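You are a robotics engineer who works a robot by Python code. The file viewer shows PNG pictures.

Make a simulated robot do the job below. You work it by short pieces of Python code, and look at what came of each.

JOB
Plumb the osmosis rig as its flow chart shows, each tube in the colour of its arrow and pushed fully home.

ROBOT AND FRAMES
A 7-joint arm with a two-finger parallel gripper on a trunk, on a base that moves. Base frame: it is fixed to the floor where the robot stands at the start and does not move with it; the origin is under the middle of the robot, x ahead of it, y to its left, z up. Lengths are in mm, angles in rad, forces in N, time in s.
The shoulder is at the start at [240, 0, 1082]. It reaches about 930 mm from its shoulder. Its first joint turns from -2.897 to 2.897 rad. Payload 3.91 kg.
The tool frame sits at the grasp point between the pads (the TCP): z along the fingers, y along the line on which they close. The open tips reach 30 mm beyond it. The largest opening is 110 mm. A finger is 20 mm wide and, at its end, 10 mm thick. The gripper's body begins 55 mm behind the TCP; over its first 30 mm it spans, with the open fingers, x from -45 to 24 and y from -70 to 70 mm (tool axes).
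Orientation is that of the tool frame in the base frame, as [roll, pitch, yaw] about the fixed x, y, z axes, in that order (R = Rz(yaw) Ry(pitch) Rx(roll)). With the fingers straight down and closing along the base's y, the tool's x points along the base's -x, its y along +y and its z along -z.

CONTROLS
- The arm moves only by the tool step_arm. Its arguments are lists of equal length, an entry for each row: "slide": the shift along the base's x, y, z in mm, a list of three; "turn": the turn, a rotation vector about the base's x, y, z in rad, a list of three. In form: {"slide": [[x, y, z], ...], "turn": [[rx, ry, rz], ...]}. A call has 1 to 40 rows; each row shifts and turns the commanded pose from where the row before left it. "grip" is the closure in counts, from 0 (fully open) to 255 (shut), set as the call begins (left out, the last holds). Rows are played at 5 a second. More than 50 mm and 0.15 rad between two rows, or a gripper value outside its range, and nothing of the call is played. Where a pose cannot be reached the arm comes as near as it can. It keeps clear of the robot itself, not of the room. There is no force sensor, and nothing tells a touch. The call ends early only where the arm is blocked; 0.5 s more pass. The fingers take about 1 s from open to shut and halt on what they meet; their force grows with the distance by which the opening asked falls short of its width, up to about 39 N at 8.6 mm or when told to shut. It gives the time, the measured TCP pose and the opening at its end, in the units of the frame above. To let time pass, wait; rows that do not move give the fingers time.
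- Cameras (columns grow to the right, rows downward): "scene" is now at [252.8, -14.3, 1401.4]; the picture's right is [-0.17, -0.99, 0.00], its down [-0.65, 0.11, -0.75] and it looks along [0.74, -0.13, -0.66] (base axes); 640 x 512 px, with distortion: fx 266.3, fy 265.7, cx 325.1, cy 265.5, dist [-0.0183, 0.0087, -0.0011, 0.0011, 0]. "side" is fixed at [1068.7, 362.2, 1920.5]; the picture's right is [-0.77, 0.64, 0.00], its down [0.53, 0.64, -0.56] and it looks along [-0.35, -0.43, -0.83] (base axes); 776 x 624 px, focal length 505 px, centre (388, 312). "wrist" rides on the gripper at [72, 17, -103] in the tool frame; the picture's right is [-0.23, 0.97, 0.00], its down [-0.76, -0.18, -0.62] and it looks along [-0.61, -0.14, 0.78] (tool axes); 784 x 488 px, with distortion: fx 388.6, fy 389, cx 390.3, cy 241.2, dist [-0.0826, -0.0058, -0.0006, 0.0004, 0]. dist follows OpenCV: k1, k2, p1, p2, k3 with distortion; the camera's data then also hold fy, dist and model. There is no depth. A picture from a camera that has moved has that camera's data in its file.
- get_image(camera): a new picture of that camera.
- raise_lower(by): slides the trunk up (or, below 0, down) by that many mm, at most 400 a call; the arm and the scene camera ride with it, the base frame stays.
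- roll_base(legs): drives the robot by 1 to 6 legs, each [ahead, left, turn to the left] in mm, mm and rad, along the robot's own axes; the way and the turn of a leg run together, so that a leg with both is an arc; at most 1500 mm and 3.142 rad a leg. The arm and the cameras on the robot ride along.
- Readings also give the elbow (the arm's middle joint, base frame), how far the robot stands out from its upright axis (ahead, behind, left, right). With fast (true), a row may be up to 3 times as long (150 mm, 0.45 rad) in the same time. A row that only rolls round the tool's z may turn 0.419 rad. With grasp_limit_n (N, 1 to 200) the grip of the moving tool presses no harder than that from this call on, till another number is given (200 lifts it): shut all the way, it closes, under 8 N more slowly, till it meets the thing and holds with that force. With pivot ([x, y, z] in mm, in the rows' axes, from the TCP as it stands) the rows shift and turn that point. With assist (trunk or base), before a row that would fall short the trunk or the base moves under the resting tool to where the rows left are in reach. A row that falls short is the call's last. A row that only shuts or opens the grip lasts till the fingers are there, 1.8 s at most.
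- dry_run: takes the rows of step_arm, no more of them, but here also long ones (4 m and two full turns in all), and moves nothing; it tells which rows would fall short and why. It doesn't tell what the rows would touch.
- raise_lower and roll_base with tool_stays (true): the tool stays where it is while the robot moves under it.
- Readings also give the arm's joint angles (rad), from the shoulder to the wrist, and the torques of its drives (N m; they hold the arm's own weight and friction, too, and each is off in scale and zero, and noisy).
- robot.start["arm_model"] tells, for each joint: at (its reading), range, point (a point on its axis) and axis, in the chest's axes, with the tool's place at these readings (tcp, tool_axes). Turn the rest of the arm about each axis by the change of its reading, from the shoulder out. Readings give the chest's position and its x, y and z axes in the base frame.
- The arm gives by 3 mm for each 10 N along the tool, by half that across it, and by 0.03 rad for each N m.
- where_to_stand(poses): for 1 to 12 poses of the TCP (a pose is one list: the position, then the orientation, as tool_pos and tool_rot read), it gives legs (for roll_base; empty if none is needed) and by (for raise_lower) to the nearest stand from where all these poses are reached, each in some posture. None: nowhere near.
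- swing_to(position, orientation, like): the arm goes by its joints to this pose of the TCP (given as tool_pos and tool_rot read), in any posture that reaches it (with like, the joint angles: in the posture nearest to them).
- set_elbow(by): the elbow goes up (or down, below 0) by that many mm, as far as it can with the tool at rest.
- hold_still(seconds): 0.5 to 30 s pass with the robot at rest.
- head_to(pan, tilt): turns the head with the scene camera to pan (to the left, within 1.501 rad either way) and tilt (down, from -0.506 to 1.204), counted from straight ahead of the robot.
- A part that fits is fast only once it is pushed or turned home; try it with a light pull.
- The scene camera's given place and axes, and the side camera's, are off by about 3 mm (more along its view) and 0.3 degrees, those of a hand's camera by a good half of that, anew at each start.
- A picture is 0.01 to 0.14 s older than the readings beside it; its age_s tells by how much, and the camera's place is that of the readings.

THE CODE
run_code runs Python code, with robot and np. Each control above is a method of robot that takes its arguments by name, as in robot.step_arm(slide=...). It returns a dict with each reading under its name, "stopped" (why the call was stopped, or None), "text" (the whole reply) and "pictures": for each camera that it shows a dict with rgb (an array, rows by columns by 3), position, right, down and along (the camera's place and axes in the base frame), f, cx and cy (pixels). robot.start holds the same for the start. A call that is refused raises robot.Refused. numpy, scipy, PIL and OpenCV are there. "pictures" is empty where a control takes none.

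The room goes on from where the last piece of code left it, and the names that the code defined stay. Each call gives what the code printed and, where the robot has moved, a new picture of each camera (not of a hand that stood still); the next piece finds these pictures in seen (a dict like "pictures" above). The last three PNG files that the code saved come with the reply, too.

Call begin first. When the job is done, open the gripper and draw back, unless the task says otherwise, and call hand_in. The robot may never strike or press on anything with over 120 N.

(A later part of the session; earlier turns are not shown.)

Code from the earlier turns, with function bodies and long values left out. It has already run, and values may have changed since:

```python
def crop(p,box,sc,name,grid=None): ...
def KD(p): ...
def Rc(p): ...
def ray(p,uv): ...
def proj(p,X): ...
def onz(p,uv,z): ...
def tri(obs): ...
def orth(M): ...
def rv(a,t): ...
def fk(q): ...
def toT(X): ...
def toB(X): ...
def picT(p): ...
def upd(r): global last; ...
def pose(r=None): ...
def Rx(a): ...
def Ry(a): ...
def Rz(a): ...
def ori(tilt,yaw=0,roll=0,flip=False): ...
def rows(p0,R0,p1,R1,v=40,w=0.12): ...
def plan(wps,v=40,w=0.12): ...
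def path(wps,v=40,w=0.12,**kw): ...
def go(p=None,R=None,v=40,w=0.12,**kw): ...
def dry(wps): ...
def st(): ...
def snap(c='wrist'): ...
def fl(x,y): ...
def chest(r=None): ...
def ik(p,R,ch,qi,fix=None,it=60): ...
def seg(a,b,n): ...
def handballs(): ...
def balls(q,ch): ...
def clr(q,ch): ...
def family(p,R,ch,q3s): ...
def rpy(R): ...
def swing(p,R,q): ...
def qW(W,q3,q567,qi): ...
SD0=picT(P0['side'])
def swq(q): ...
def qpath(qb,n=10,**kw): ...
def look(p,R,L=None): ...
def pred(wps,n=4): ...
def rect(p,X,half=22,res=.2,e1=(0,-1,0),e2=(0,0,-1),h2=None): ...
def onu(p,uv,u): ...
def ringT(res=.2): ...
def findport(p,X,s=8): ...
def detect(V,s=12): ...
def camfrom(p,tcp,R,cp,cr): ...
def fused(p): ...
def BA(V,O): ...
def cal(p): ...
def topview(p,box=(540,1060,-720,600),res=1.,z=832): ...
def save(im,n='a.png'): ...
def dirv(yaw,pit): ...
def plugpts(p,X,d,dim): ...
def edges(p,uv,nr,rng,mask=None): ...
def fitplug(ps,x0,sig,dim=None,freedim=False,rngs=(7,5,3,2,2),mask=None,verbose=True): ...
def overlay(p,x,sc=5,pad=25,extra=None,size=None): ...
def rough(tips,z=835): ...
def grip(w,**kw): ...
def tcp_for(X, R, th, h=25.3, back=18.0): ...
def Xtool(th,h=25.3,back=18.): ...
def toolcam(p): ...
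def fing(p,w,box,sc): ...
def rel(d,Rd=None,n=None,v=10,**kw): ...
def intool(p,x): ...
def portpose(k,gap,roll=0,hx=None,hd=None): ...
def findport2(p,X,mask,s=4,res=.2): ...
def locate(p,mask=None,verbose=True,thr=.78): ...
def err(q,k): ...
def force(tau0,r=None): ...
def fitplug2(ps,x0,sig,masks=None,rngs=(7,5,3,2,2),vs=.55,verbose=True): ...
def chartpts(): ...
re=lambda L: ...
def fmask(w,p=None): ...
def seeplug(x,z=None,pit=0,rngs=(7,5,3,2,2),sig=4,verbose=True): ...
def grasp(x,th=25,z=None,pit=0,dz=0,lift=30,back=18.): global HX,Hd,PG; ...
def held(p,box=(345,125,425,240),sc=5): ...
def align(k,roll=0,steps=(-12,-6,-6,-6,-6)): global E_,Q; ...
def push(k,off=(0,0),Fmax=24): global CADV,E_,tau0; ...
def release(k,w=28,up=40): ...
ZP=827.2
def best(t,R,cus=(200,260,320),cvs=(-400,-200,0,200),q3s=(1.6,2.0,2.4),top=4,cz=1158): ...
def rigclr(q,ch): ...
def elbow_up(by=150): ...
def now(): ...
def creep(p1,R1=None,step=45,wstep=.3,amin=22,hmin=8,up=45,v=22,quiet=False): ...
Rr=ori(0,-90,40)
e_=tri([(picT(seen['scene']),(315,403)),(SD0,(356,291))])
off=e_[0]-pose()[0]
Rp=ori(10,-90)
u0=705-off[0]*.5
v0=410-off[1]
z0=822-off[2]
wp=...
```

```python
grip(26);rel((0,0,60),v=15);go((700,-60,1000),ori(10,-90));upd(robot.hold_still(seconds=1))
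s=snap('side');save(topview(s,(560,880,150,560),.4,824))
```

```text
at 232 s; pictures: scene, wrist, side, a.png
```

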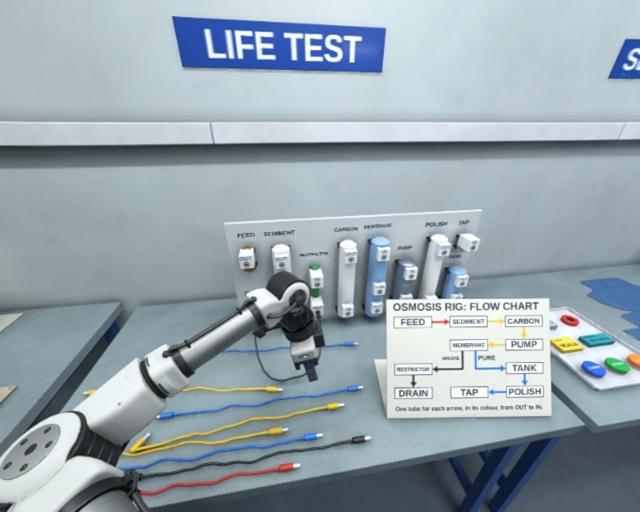

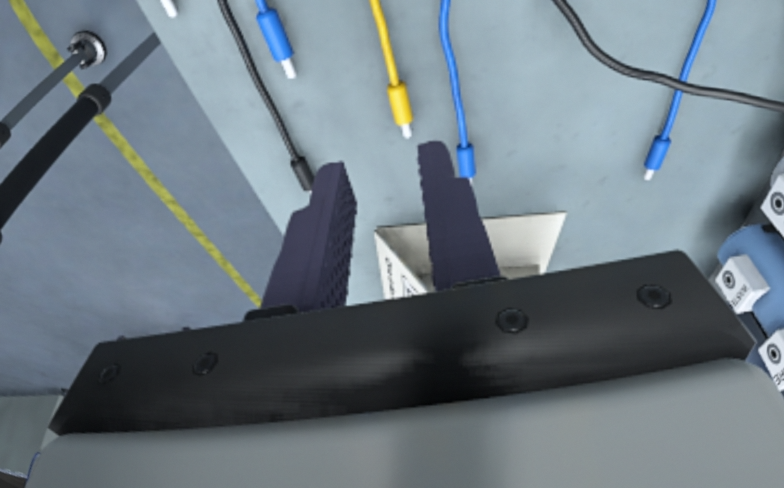

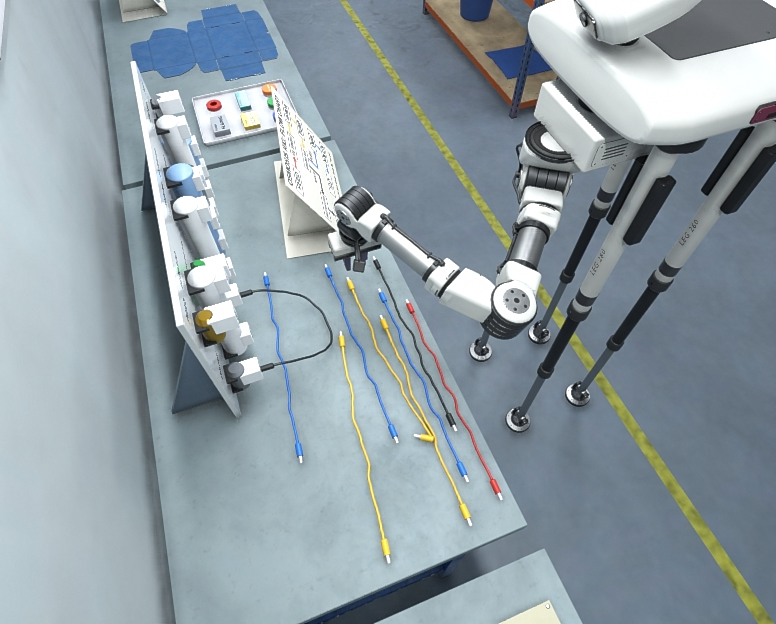

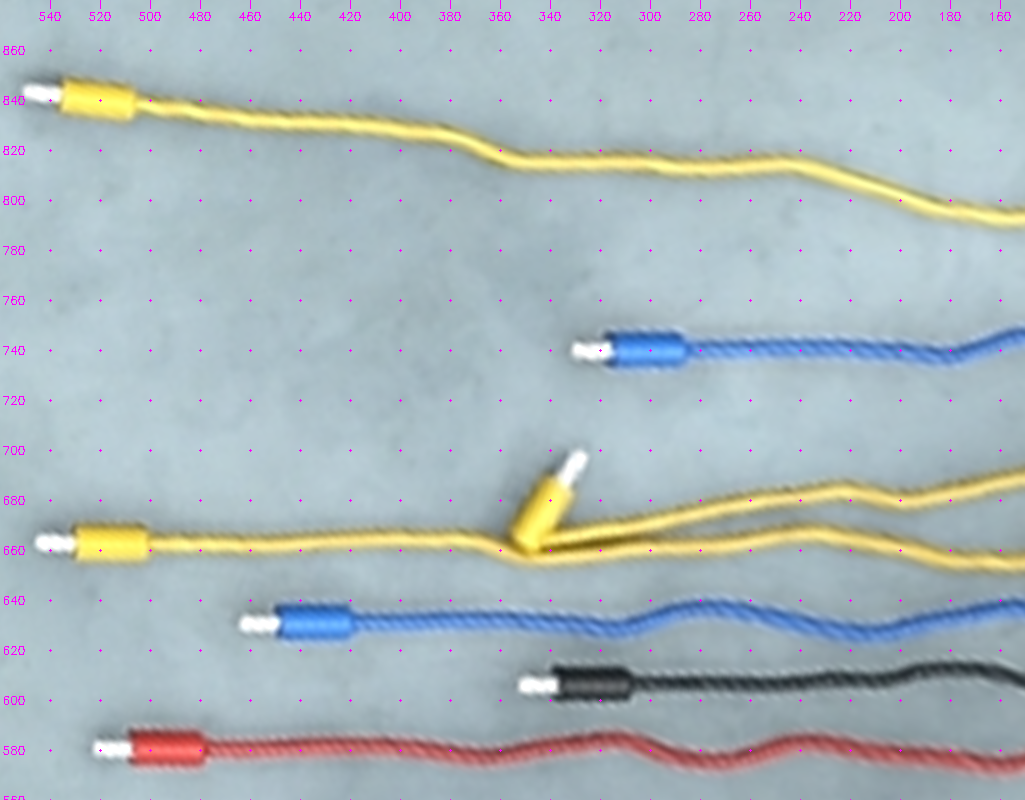

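```python
def base_to(cu,cv):
    c,Rch=chest();d=Rch.T@(np.array([cu,cv,c[2]])-c);h=np.arctan2(Rch[1,0],Rch[0,0])
    upd(robot.roll_base(legs=[[float(d[0]),float(d[1]),float(-h) if abs(h)>.02 else 0.]]));st()
def hover(X,yaw,th=23,h=30,**kw):
    R=ori(th,yaw);return tcp_for((X[0],X[1],ZP),R,th)+[0,0,h],R
def find(x,name='a.png',**kw):
    upd(robot.hold_still(seconds=.5));p,x=seeplug([x[0],x[1],ZP,x[-1] if len(x)==3 else x[3]],sig=6,rngs=(14,10,7,5,3,2),**kw);save(overlay(p,x,4,size=90),name);return x
path([((720,50,1080),ori(20,0))])
base_to(260,190)
t,R=hover((952,286),87);path([((900,260,1020),ori(23,45)),(t+[0,0,40],R),(t,R,15)]);st()
x=find((952,286,87))
```

```text
t 237.4 tcp [ 817.1  260.1 1081.5] z [ 0.341 -0.006 -0.94 ] y [-0.005  1.    -0.008] w 26.6 
 q [-1.211, 1.532, 1.253, 2.136, -1.436, -1.642, -0.899] elbow [ 519.  518. 1167.] chest [ 259.  192. 1170.]
t 241.2 tcp [952.1 260.1 881.9] z [ 0.02   0.389 -0.921] y [-0.999  0.054  0.001] w 26.6 
 q [-0.689, 1.414, 1.62, 1.401, -1.108, -1.745, -2.224] elbow [ 658.  393. 1104.] chest [ 258.  194. 1161.]
fit [954.97 286.73 827.2   85.5   -0.  ] +- [0.1 0.2 0.  0.3 0. ] med px 0.11
at 242 s; pictures: scene, wrist, side, a.png
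```

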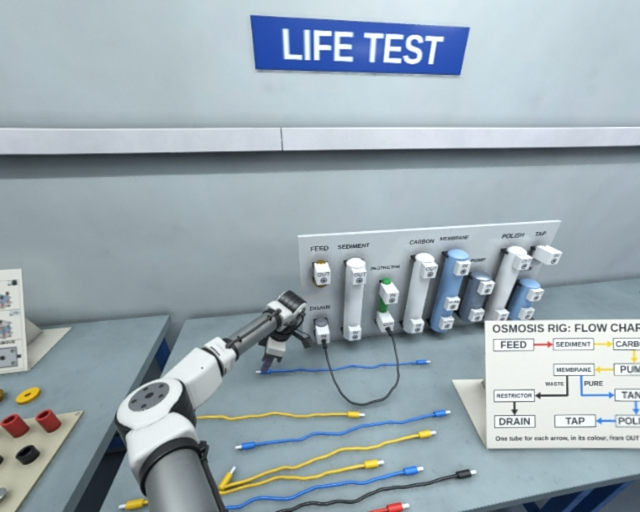

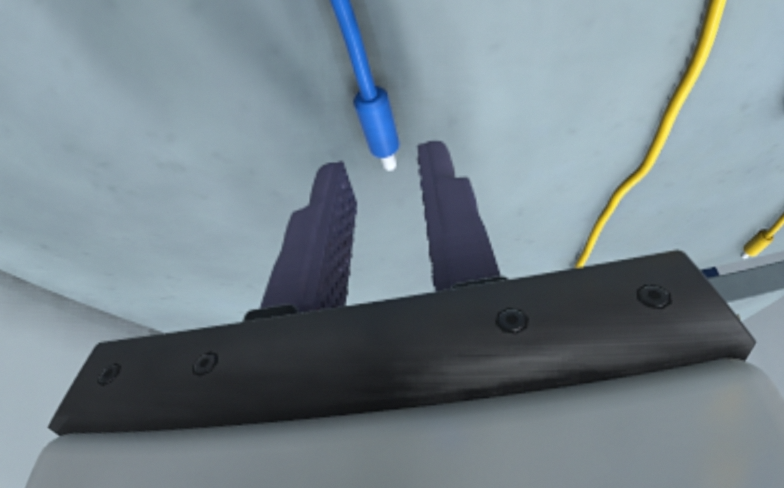

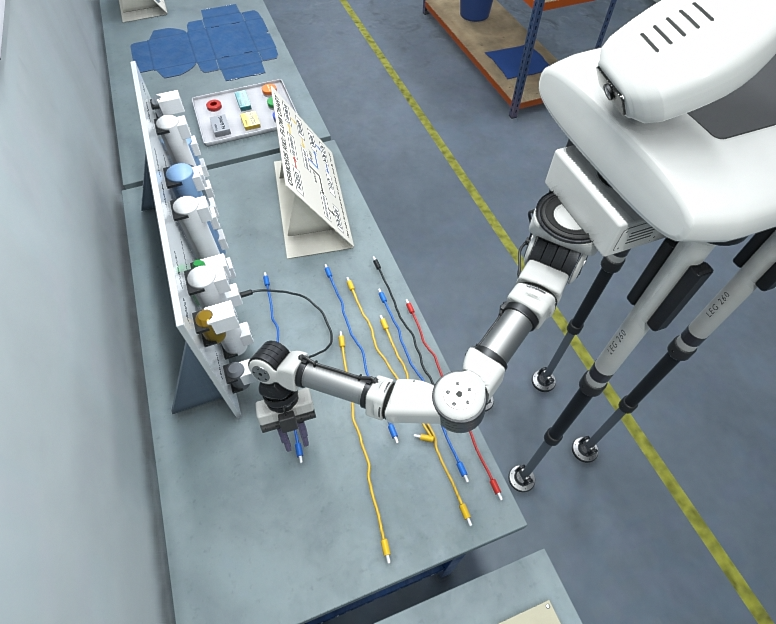

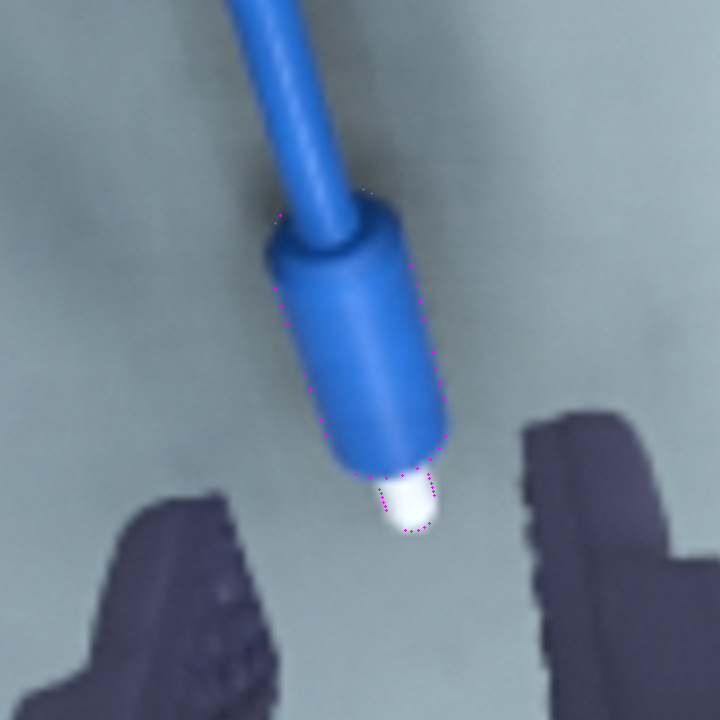

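```python
grasp(x,th=23,dz=-.3,lift=20)
wp=[((930,540,890),ori(23,86)),((900,590,1010),ori(23,60)),((860,560,1180),ori(30,20))]
print(dry(wp));path(wp,v=25);upd(robot.hold_still(seconds=.5));st()
```

```text
fit [954.97 286.72 827.2   85.5   -0.  ] +- [0.1 0.2 0.  0.3 0. ] med px 0.11
fit [955.15 287.18 827.2   85.39  -0.  ] +- [0.1 0.2 0.  0.3 0. ] med px 0.2
fit [954.79 286.   827.2   85.26  -0.  ] +- [0.1 0.2 0.  0.3 0. ] med px 0.22
in tool [-13.952   0.04   32.455] [-0.921 -0.002  0.39 ] tcp [952.878 260.568 851.646]
width 11.9
every row is in reach
t 252.0 tcp [ 858.9  559.7 1181.9] z [ 0.474  0.166 -0.865] y [-0.342  0.94  -0.007] w 12.0 
 q [-1.473, 1.726, 1.189, 1.562, -1.492, -1.48, -0.468] elbow [ 425.  542. 1223.] chest [ 259.  193. 1152.]
at 252 s; pictures: scene, wrist, side, g.png
```

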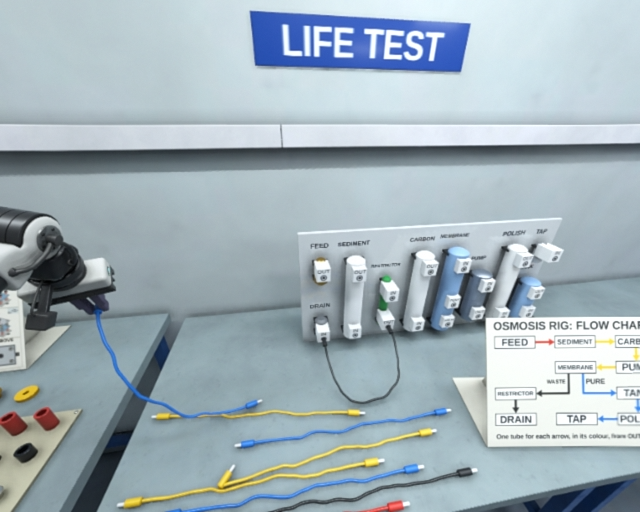

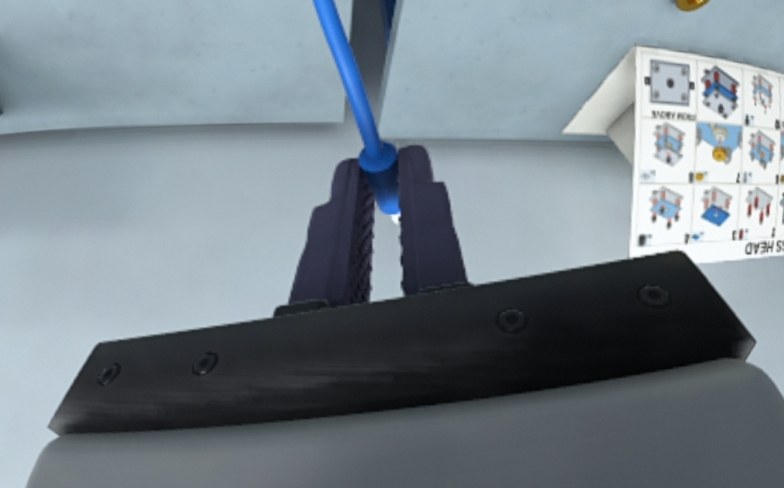

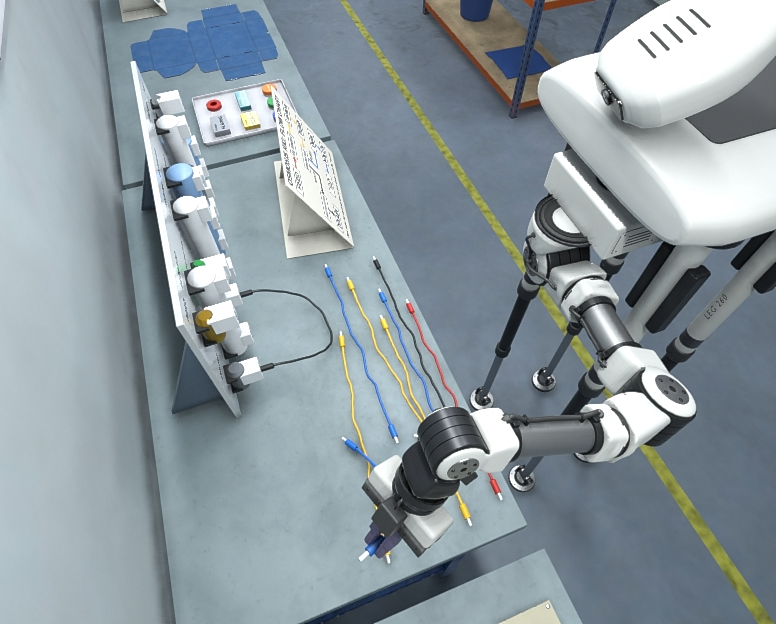

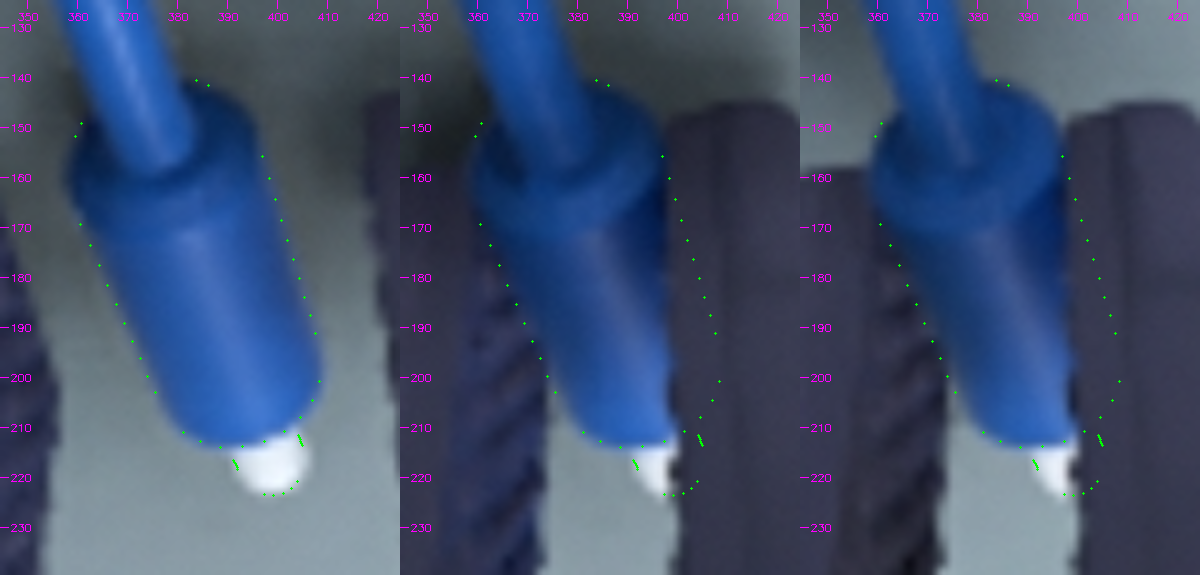

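```python
wp=[((840,420,1320),ori(45,0)),((800,250,1430),ori(60,0))]
print(dry(wp));path(wp,v=22);upd(robot.hold_still(seconds=1));st()
base_to(310,-200);upd(robot.hold_still(seconds=2))
```

```text
every row is in reach
t 257.4 tcp [ 799.   251.4 1430.5] z [ 0.864  0.001 -0.503] y [0.001 1.    0.004] w 12.0 
 q [-1.306, 1.969, 0.668, 1.936, -1.525, -1.499, -0.84] elbow [ 467.  498. 1316.] chest [ 259.  193. 1153.]
t 261.3 tcp [ 848.6 -141.2 1430.5] z [ 0.864  0.001 -0.503] y [0.001 1.    0.004] w 12.0 
 q [-1.306, 1.969, 0.668, 1.936, -1.525, -1.499, -0.84] elbow [ 516.  104. 1320.] chest [ 308. -199. 1152.]
at 263 s; pictures: scene, wrist, side
```

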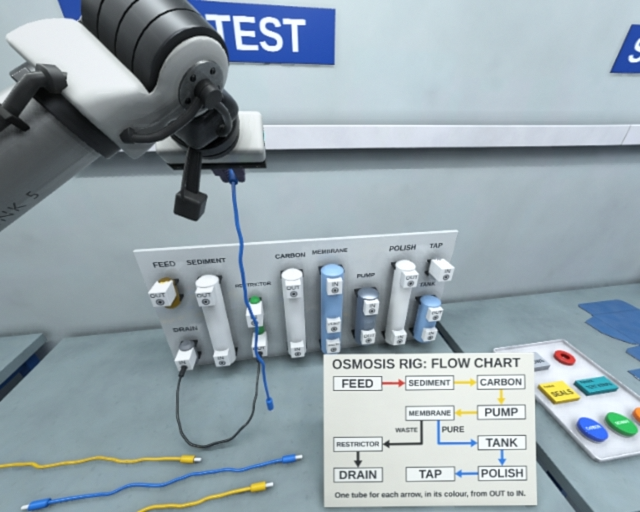

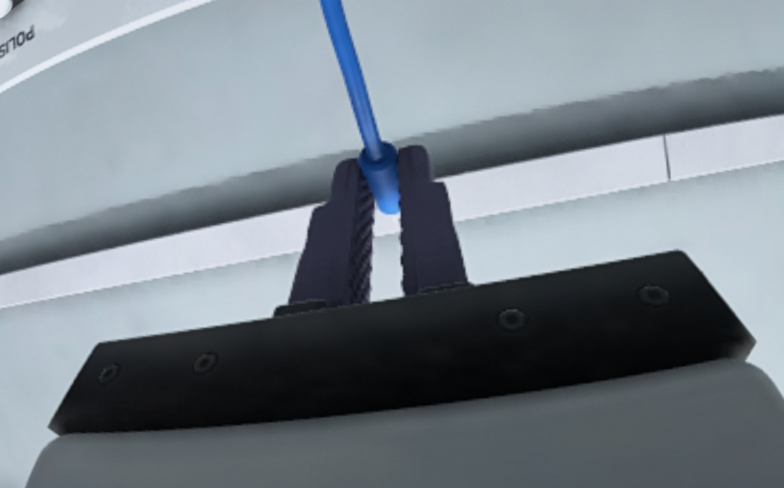

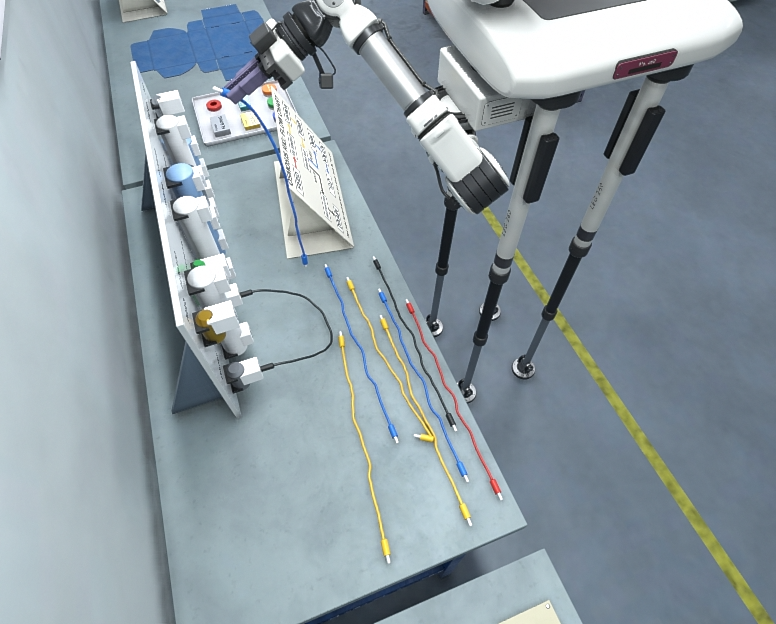

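```python
e_=tri([(picT(seen['scene']),(270,411)),(SD0,(306,266))]);print(e_,e_[0]-pose()[0])
Rr=ori(20,-85,45)
wp=[((870,-220,1410),ori(45,-40,25)),((875,-290,1380),Rr)]
print(dry(wp));path(wp,v=20,w=.08);upd(robot.hold_still(seconds=2));st()
```

```text
(array([ 803.767, -146.238,  924.833]), [array([-0.4,  0.7]), array([-0.5, -0.3])]) [ -44.932   -5.106 -505.667]
every row is in reach
t 270.3 tcp [ 873.9 -288.8 1378.5] z [ 0.688 -0.284 -0.668] y [0.708 0.061 0.704] w 12.0 
 q [-0.922, 1.937, 0.789, 1.862, -1.621, -1.534, 0.506] elbow [ 625.   46. 1307.] chest [ 309. -198. 1155.]
at 270 s; pictures: scene, wrist, side
```

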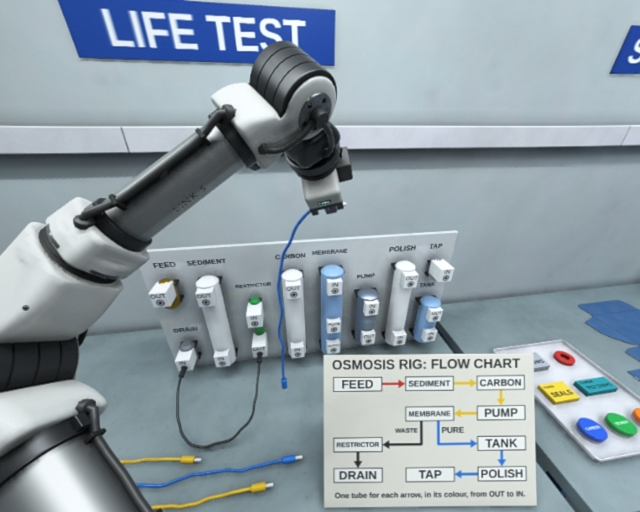

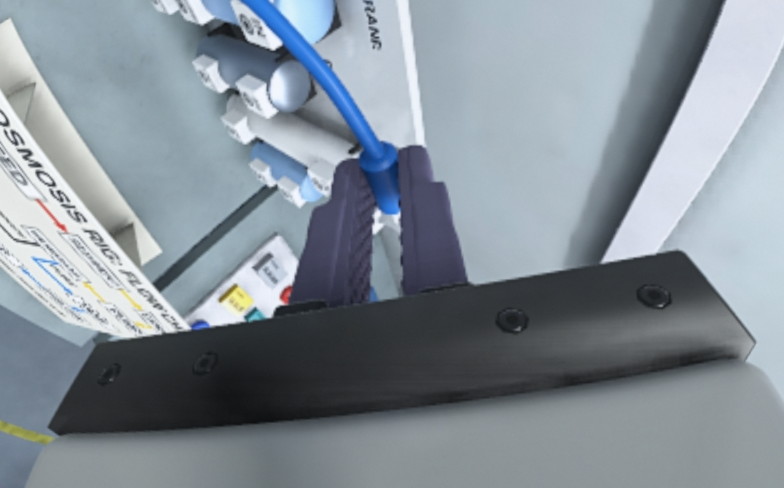

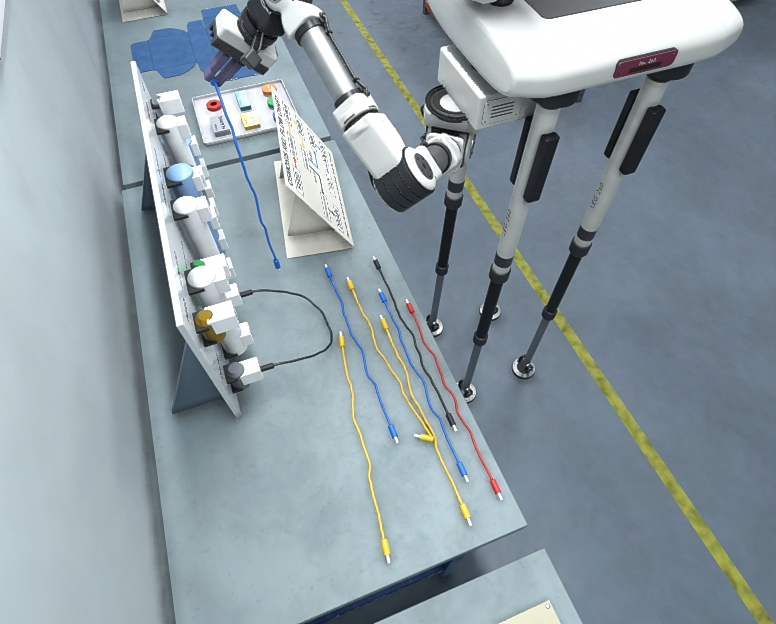

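```python
e_=tri([(picT(seen['scene']),(284,390)),(SD0,(278,269))]);off=e_[0]-pose()[0];print(e_,off)
t0=np.array([872,-168,822.])-off;print(t0)
wp=[(t0+[0,0,8],Rr),((t0[0],-340,1296),ori(20,-85,40)),((885,-430,1252),ori(22,-85,25)),((890,-520,1182),ori(23,-80,10)),((895,-590,1097),ori(23,-70,0))]
print(dry(wp));pred(wp)
path(wp,v=14,w=.08);upd(robot.hold_still(seconds=1));st()
```

```text
(array([ 870.783, -177.705,  904.624]), [array([ 0., -0.]), array([0., 0.])]) [  -3.146  111.126 -473.876]
[ 875.146 -279.126 1295.876]
every row is in reach
pred [ 875. -279. 1304.] [-0.88  1.69  0.79  2.06 -1.43 -1.62  0.46] [283. 200.]
pred [ 875. -340. 1296.] [-0.65  1.66  0.79  1.99 -1.36 -1.76  0.36] [228. 199.]
pred [ 885. -430. 1252.] [-0.33  1.54  0.79  1.81 -1.31 -1.91  0.27] [118. 177.]
pred [ 890. -520. 1182.] [-0.08  1.4   0.79  1.64 -1.21 -1.94  0.12] [ 17. 133.]
pred [ 895. -590. 1097.] [ 0.08  1.25  0.79  1.51 -1.06 -1.88 -0.04] [-43.  85.]
t 279.9 tcp [ 897.2 -590.8 1098.9] z [ 0.141 -0.359 -0.923] y [0.939 0.345 0.009] w 12.0 
 q [-0.161, 1.726, 1.388, 1.499, -1.649, -1.372, -0.15] elbow [ 762. -179. 1215.] chest [ 309. -200. 1150.]
at 280 s; pictures: scene, wrist, side
```

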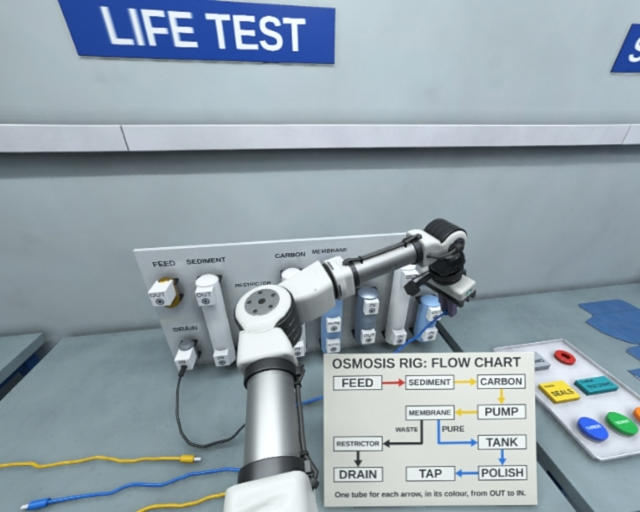

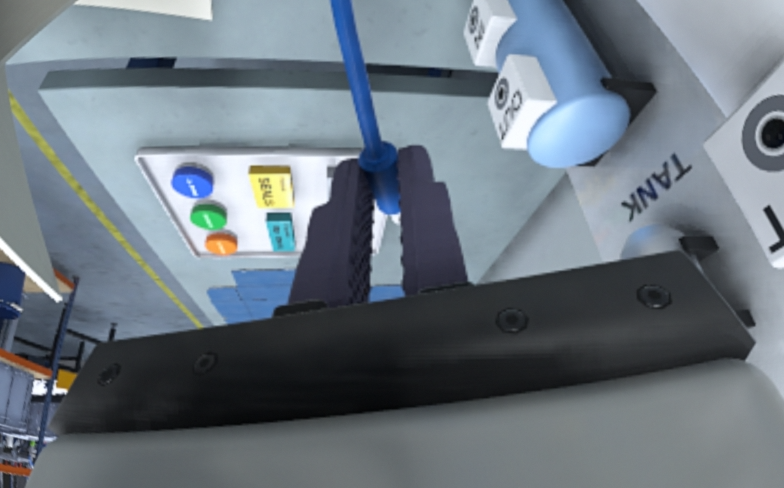

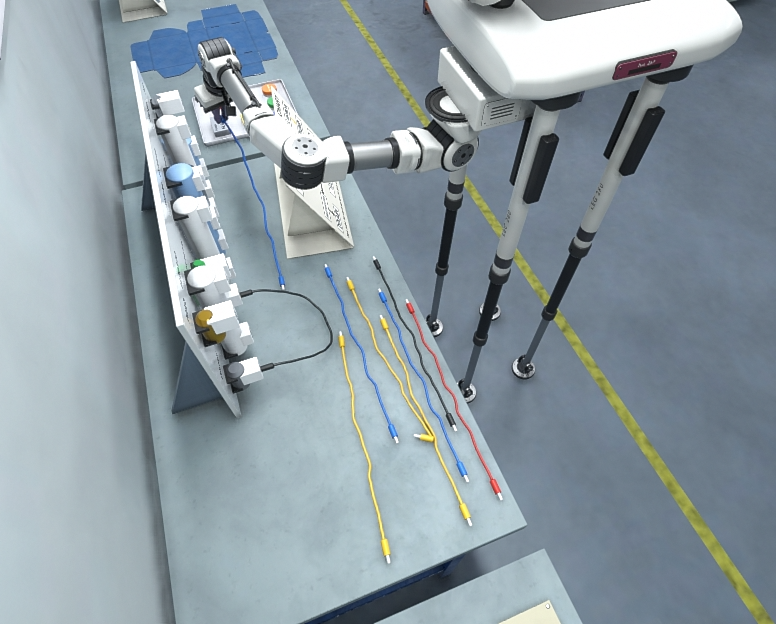

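```python
print(now());elbow_up(120);print(now())
t,R=portpose('tanI',45)
creep((895,-630,1000),ori(23,-35)) and creep(t,R)
upd(robot.hold_still(seconds=.5));st()
```

```text
[83.912 87.156 15.242]
[169.722  87.143  15.546]
   [ 897. -604. 1066.] [136.  71.  23.] [-0.091, 2.112, 1.894, 1.534, -2.018, -0.927, -0.314]
   [ 895. -616. 1034.] [102.  46.  32.] [-0.026, 2.066, 1.934, 1.545, -1.852, -0.929, -0.649]
   [ 895. -629. 1001.] [71. 34. 38.] [0.04, 1.986, 1.95, 1.517, -1.693, -0.984, -0.942]
   [ 900. -630.  973.] [52. 15. 43.] [0.084, 1.927, 1.957, 1.482, -1.592, -1.065, -1.185]
   [ 907. -632.  950.] [43. 14. 45.] [0.293, 2.082, 2.346, 1.419, -1.85, -0.873, -1.358]
   [ 914. -633.  925.] [40. 22. 49.] [0.398, 2.056, 2.477, 1.333, -1.927, -0.885, -1.517]
t 292.4 tcp [ 914.1 -633.6  925.1] z [ 0.387 -0.001 -0.922] y [ 0.002  1.    -0.001] w 12.0 
 q [0.398, 2.056, 2.477, 1.335, -1.927, -0.885, -1.515] elbow [ 706. -345. 1296.] chest [ 308. -200. 1153.]
at 292 s; pictures: scene, wrist, side
```

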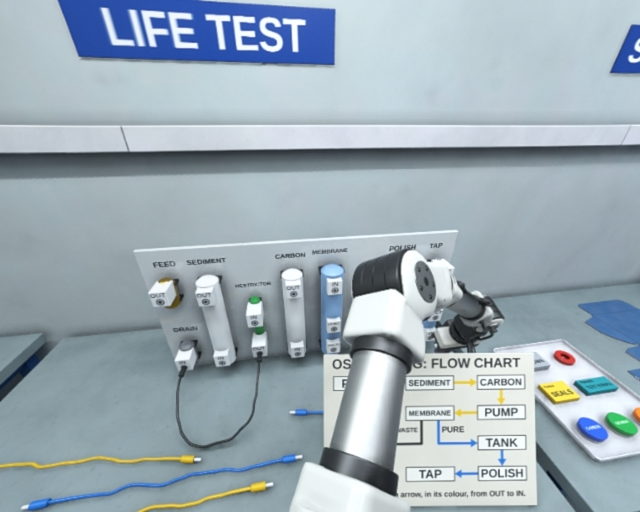

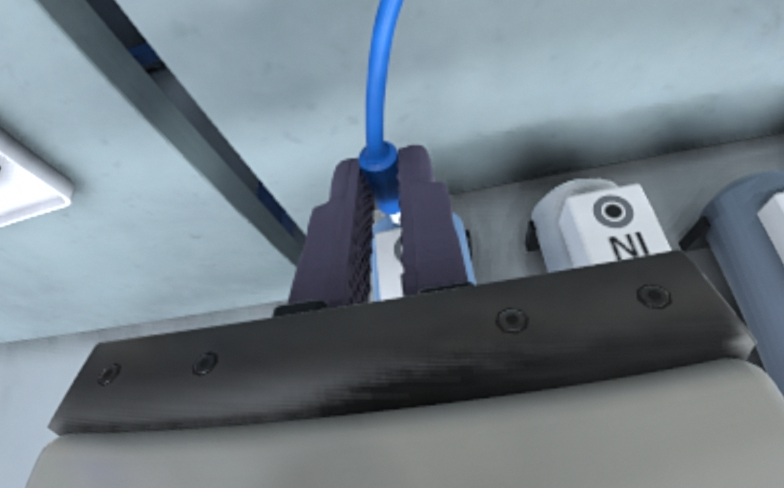

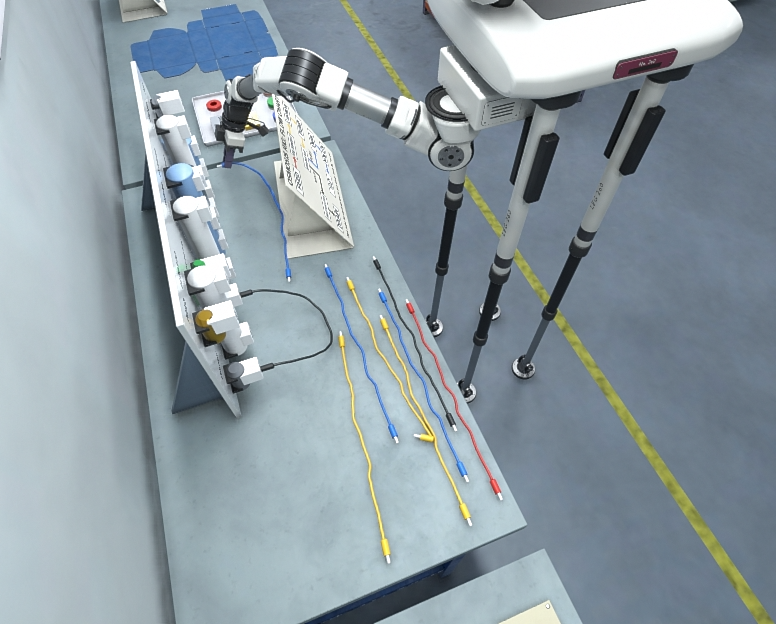

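```python
align('tanI');print(now())
if push('tanI'): release('tanI')
print(now())
```

```text
e [-11.87  -0.42  -2.13] [ 0.4  -0.11]
 loc [('polI', np.float64(0.96), np.float64(1.0), [-0.0, 1.4]), ('tanI', np.float64(0.95), np.float64(0.3), [0.1, 1.5])] corr [-0.2 -0.1 -1.3 -0.1  0.2 -0.1] res 0.3
  e [-6.47 -0.09  1.  ] [0.32 0.39]
  e [-6.21 -0.06  0.29] [-0.18 -0.11]
[59.224 42.844 25.811]
  cmd 5.0 e [ 4.6  0.4 -0.3] [-0.1 -0.1] F [ 1.7 -0.2  0.5] w 12.0
  cmd 14.0 e [10.3  0.5 -0.4] [-0.1 -0.5] F [ 6.4 -3.6  0.1] w 12.0
  cmd 21.0 e [15.4  0.  -0. ] [ 0.  -0.7] F [10.7 -4.6 -0.8] w 12.0
  cmd 24.0 e [15.5  0.2 -0.3] [ 0.1 -1. ] F [17.3 -7.7 -1.3] w 12.0
  cmd 27.0 e [15.2 -0.1 -0. ] [ 0.2 -1.3] F [ 22.6 -10.2  -1.1] w 12.0
  cmd 30.0 e [15.4 -0.1 -0.3] [ 0.1 -1.5] F [ 27.  -11.4  -1.8] w 12.0
depth 15.443404255660363
  cmd 12.9 e [15.3 -0.   0. ] [-0.2  0.3] F [-6.5  2.7 -0.1] w 12.0
  cmd 15.4 e [15.3 -0.  -0.1] [-0.2  0. ] F [-1.1  0.1  0.7] w 12.0
OK
[77.783 48.438 22.27 ]
at 306 s; pictures: scene, wrist, side, al.png, p.png, r.png
```

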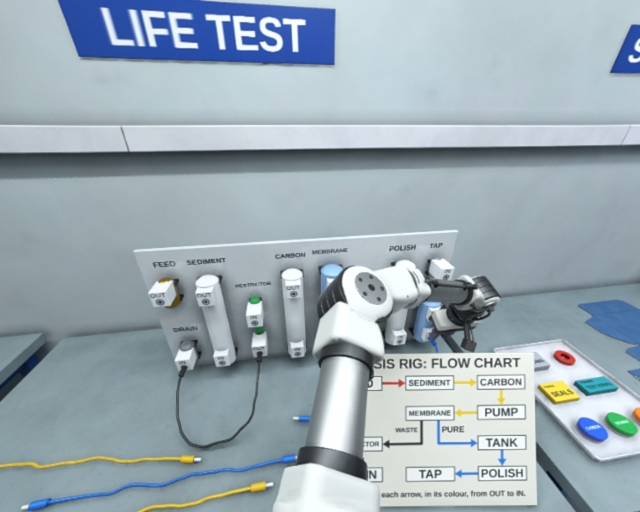

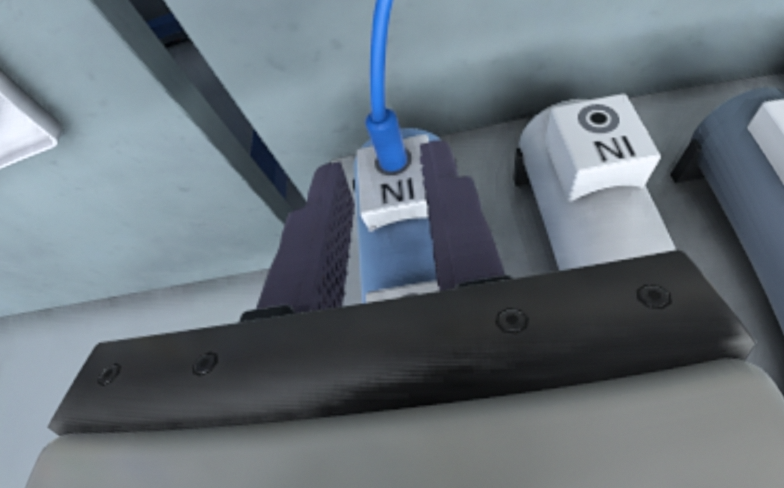

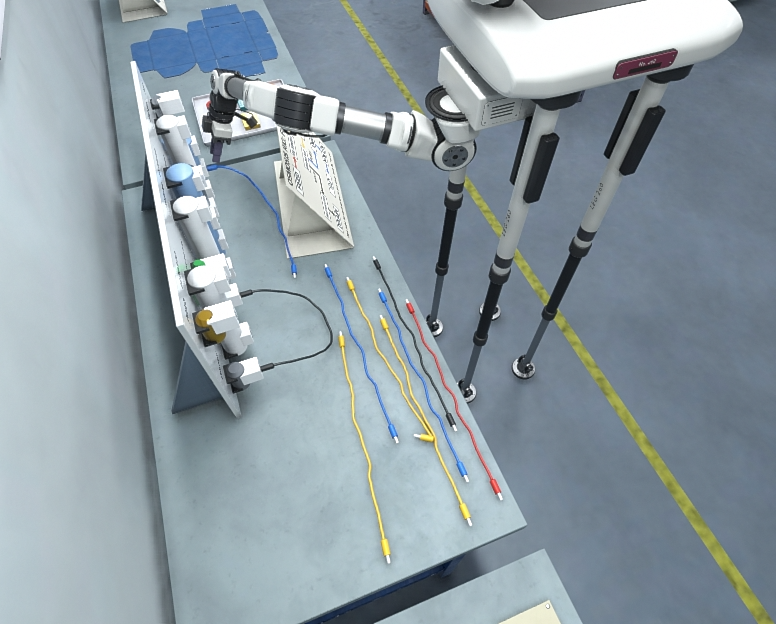

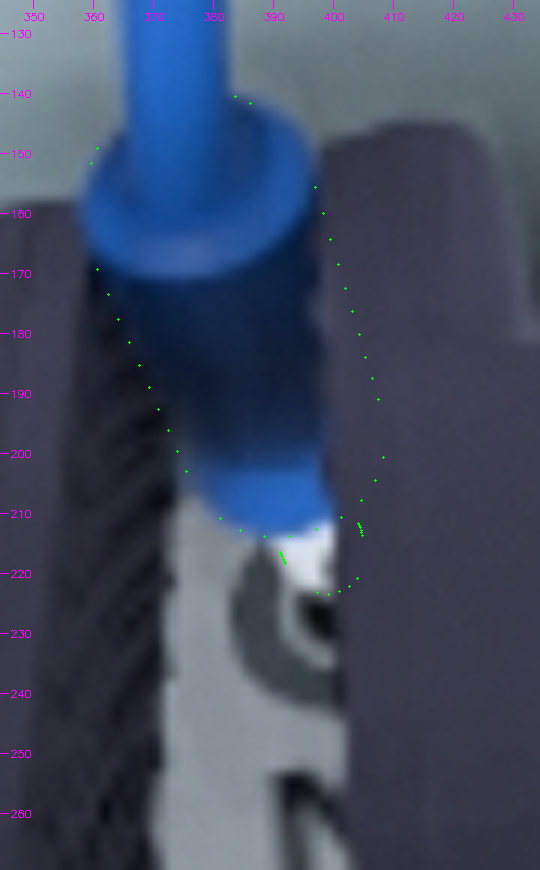

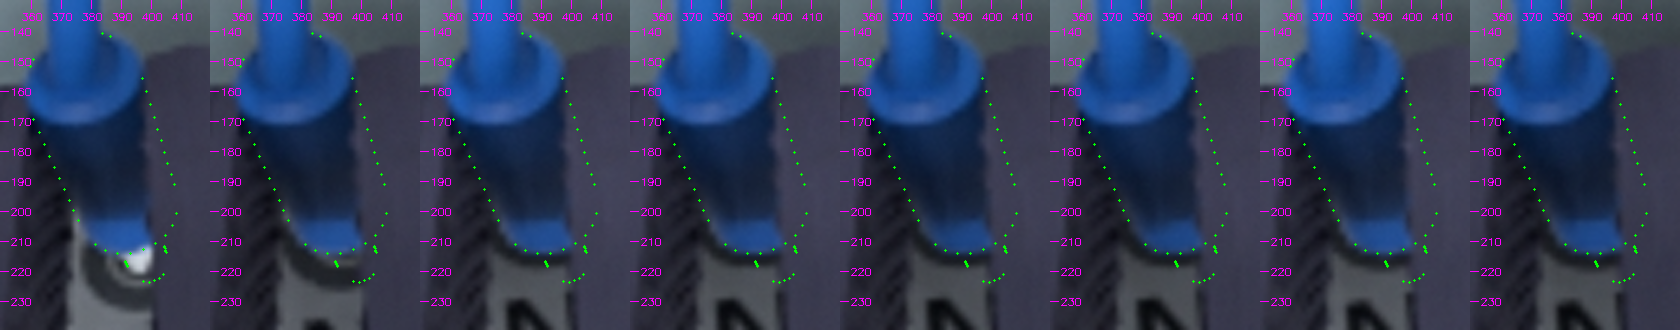

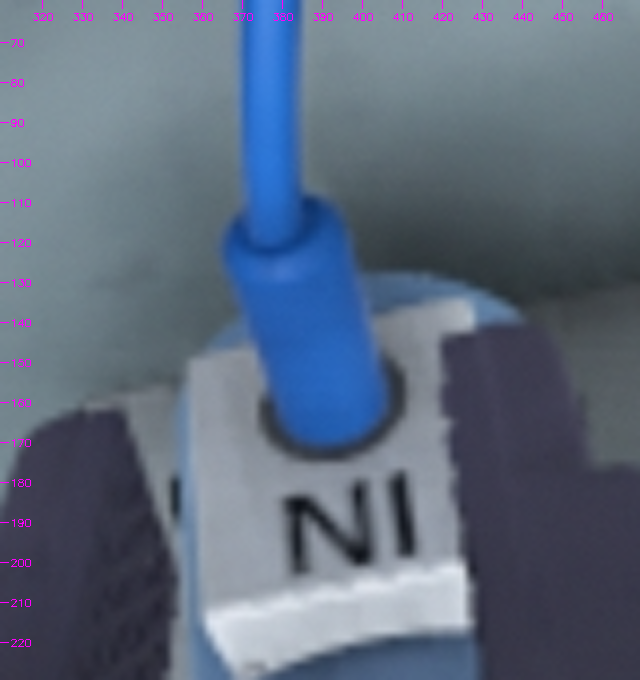

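```python
creep((905,-630,1050),ori(20,0),quiet=True)
path([((890,-600,1200),ori(20,-20)),((850,-250,1230),ori(20,-60)),((800,-100,1150),ori(15,-80))],v=35);st()
base_to(230,-50)
go((760,-120,1000),ori(15,-85));upd(robot.hold_still(seconds=.5));st()
p=cal(snap());save(topview(p,(600,960,-420,-60),.4,ZP))
```

```text
t 313.6 tcp [ 797.7 -102.2 1147.4] z [ 0.046 -0.251 -0.967] y [0.985 0.173 0.002] w 28.5 
 q [-1.358, 1.689, 1.117, 1.983, -2.04, -1.726, 0.644] elbow [ 514.  142. 1213.] chest [ 308. -199. 1153.]
t 315.5 tcp [ 722.8   49.7 1147.6] z [ 0.045 -0.249 -0.967] y [0.985 0.173 0.002] w 28.5 
 q [-1.358, 1.689, 1.117, 1.984, -2.039, -1.726, 0.642] elbow [ 441.  294. 1210.] chest [ 232.  -46. 1153.]
t 317.6 tcp [ 758.9 -121.7 1000.7] z [ 0.022 -0.257 -0.966] y [ 0.996  0.089 -0.001] w 28.5 
 q [-0.99, 1.585, 1.44, 2.077, -1.744, -1.438, 0.384] elbow [ 559.  236. 1159.] chest [ 232.  -46. 1148.]
at 318 s; pictures: scene, wrist, side, a.png
```

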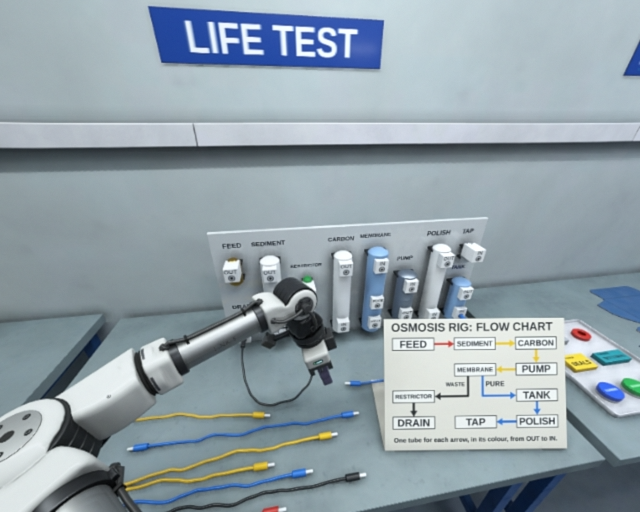

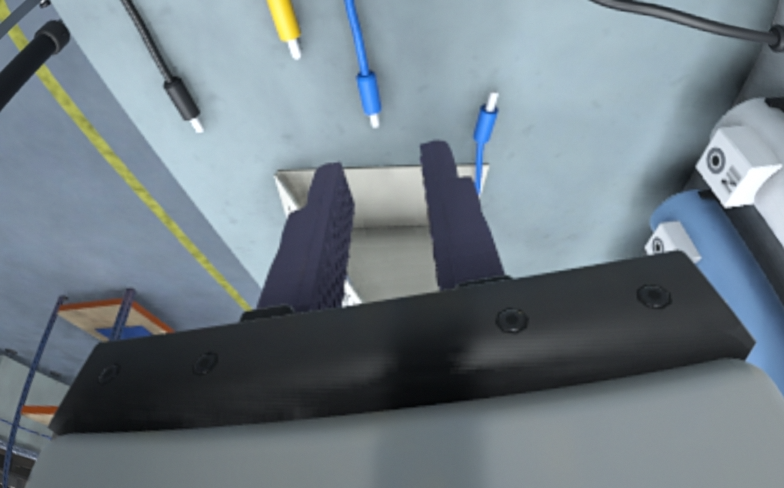

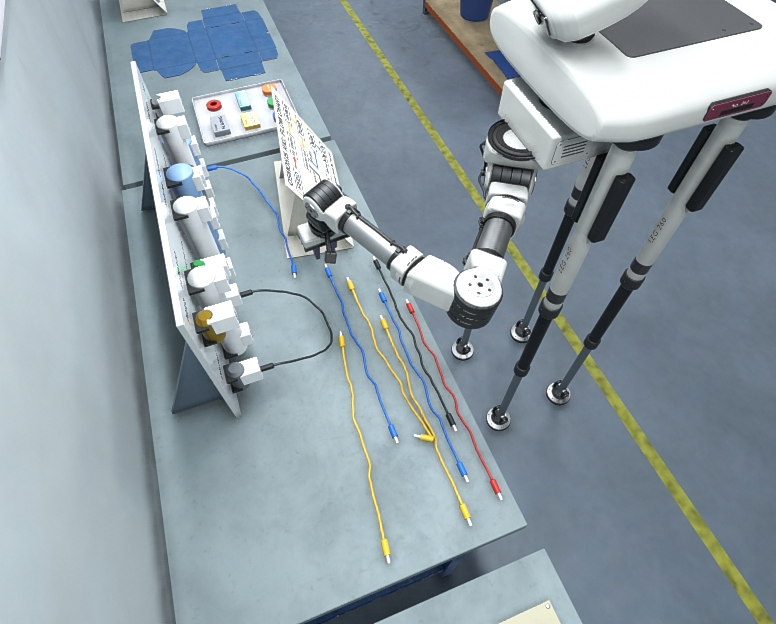

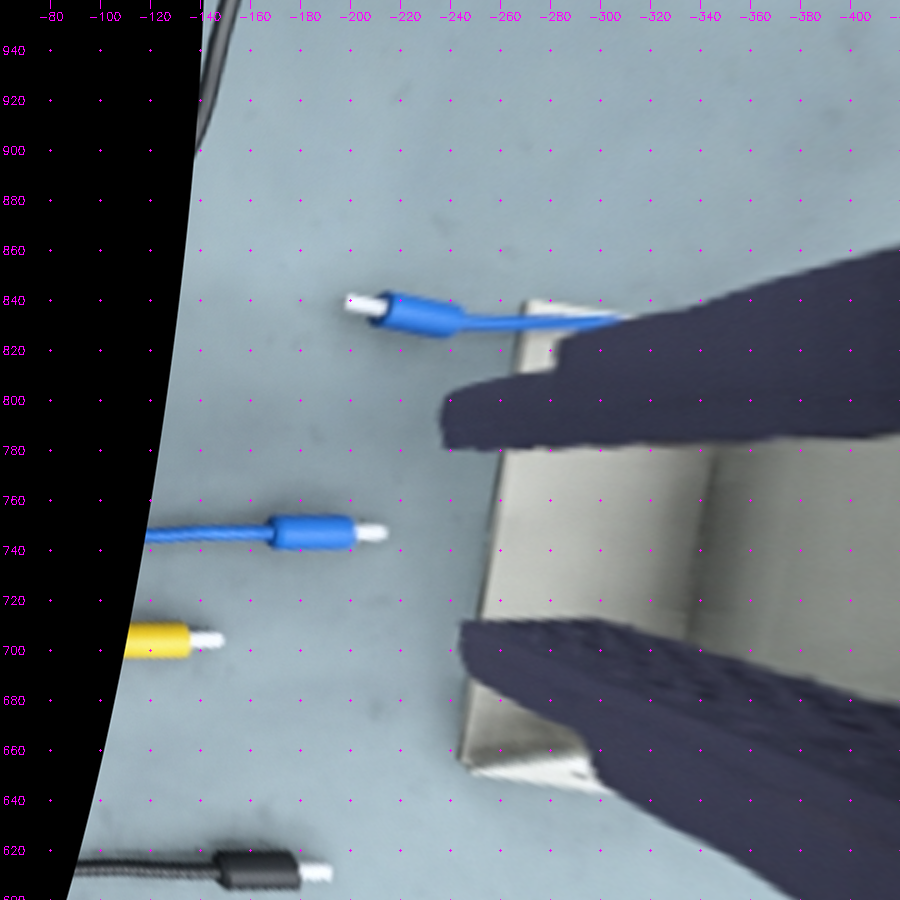

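```python
grip(26)
t,R=hover((747,-201),-90)
if pred([(t+[0,0,40],R),(t,R),(t-[0,0,30],R)]).min()>20:
    path([(t+[0,0,40],R),(t,R,15)]);x=find((747,-201,-90));grasp(x,th=23,dz=-.3,lift=25)
```

```text
pred [ 747. -175.  922.] [-0.93  1.17  1.44  2.1  -1.46 -1.51  0.45] [126.  65.]
pred [ 747. -175.  882.] [-0.94  0.99  1.44  2.08 -1.31 -1.59  0.52] [119.  62.]
pred [ 747. -175.  852.] [-0.96  0.87  1.44  2.06 -1.2  -1.64  0.58] [115.  61.]
fit [ 746.5  -197.82  827.2   -90.09   -0.  ] +- [0.1 0.2 0.  0.3 0. ] med px 0.18
fit [ 746.49 -197.82  827.2   -90.11   -0.  ] +- [0.1 0.2 0.  0.3 0. ] med px 0.09
fit [ 746.7  -198.61  827.2   -89.96    0.  ] +- [0.1 0.2 0.  0.3 0. ] med px 0.23
fit [ 747.64 -197.4   827.2   -89.69   -0.  ] +- [0.1 0.2 0.  0.3 0. ] med px 0.29
in tool [-14.23   -0.518  32.715] [-0.921  0.008  0.389] tcp [ 748.151 -171.56   851.798]
width 12.3
at 325 s; pictures: scene, wrist, side, a.png, g.png
```

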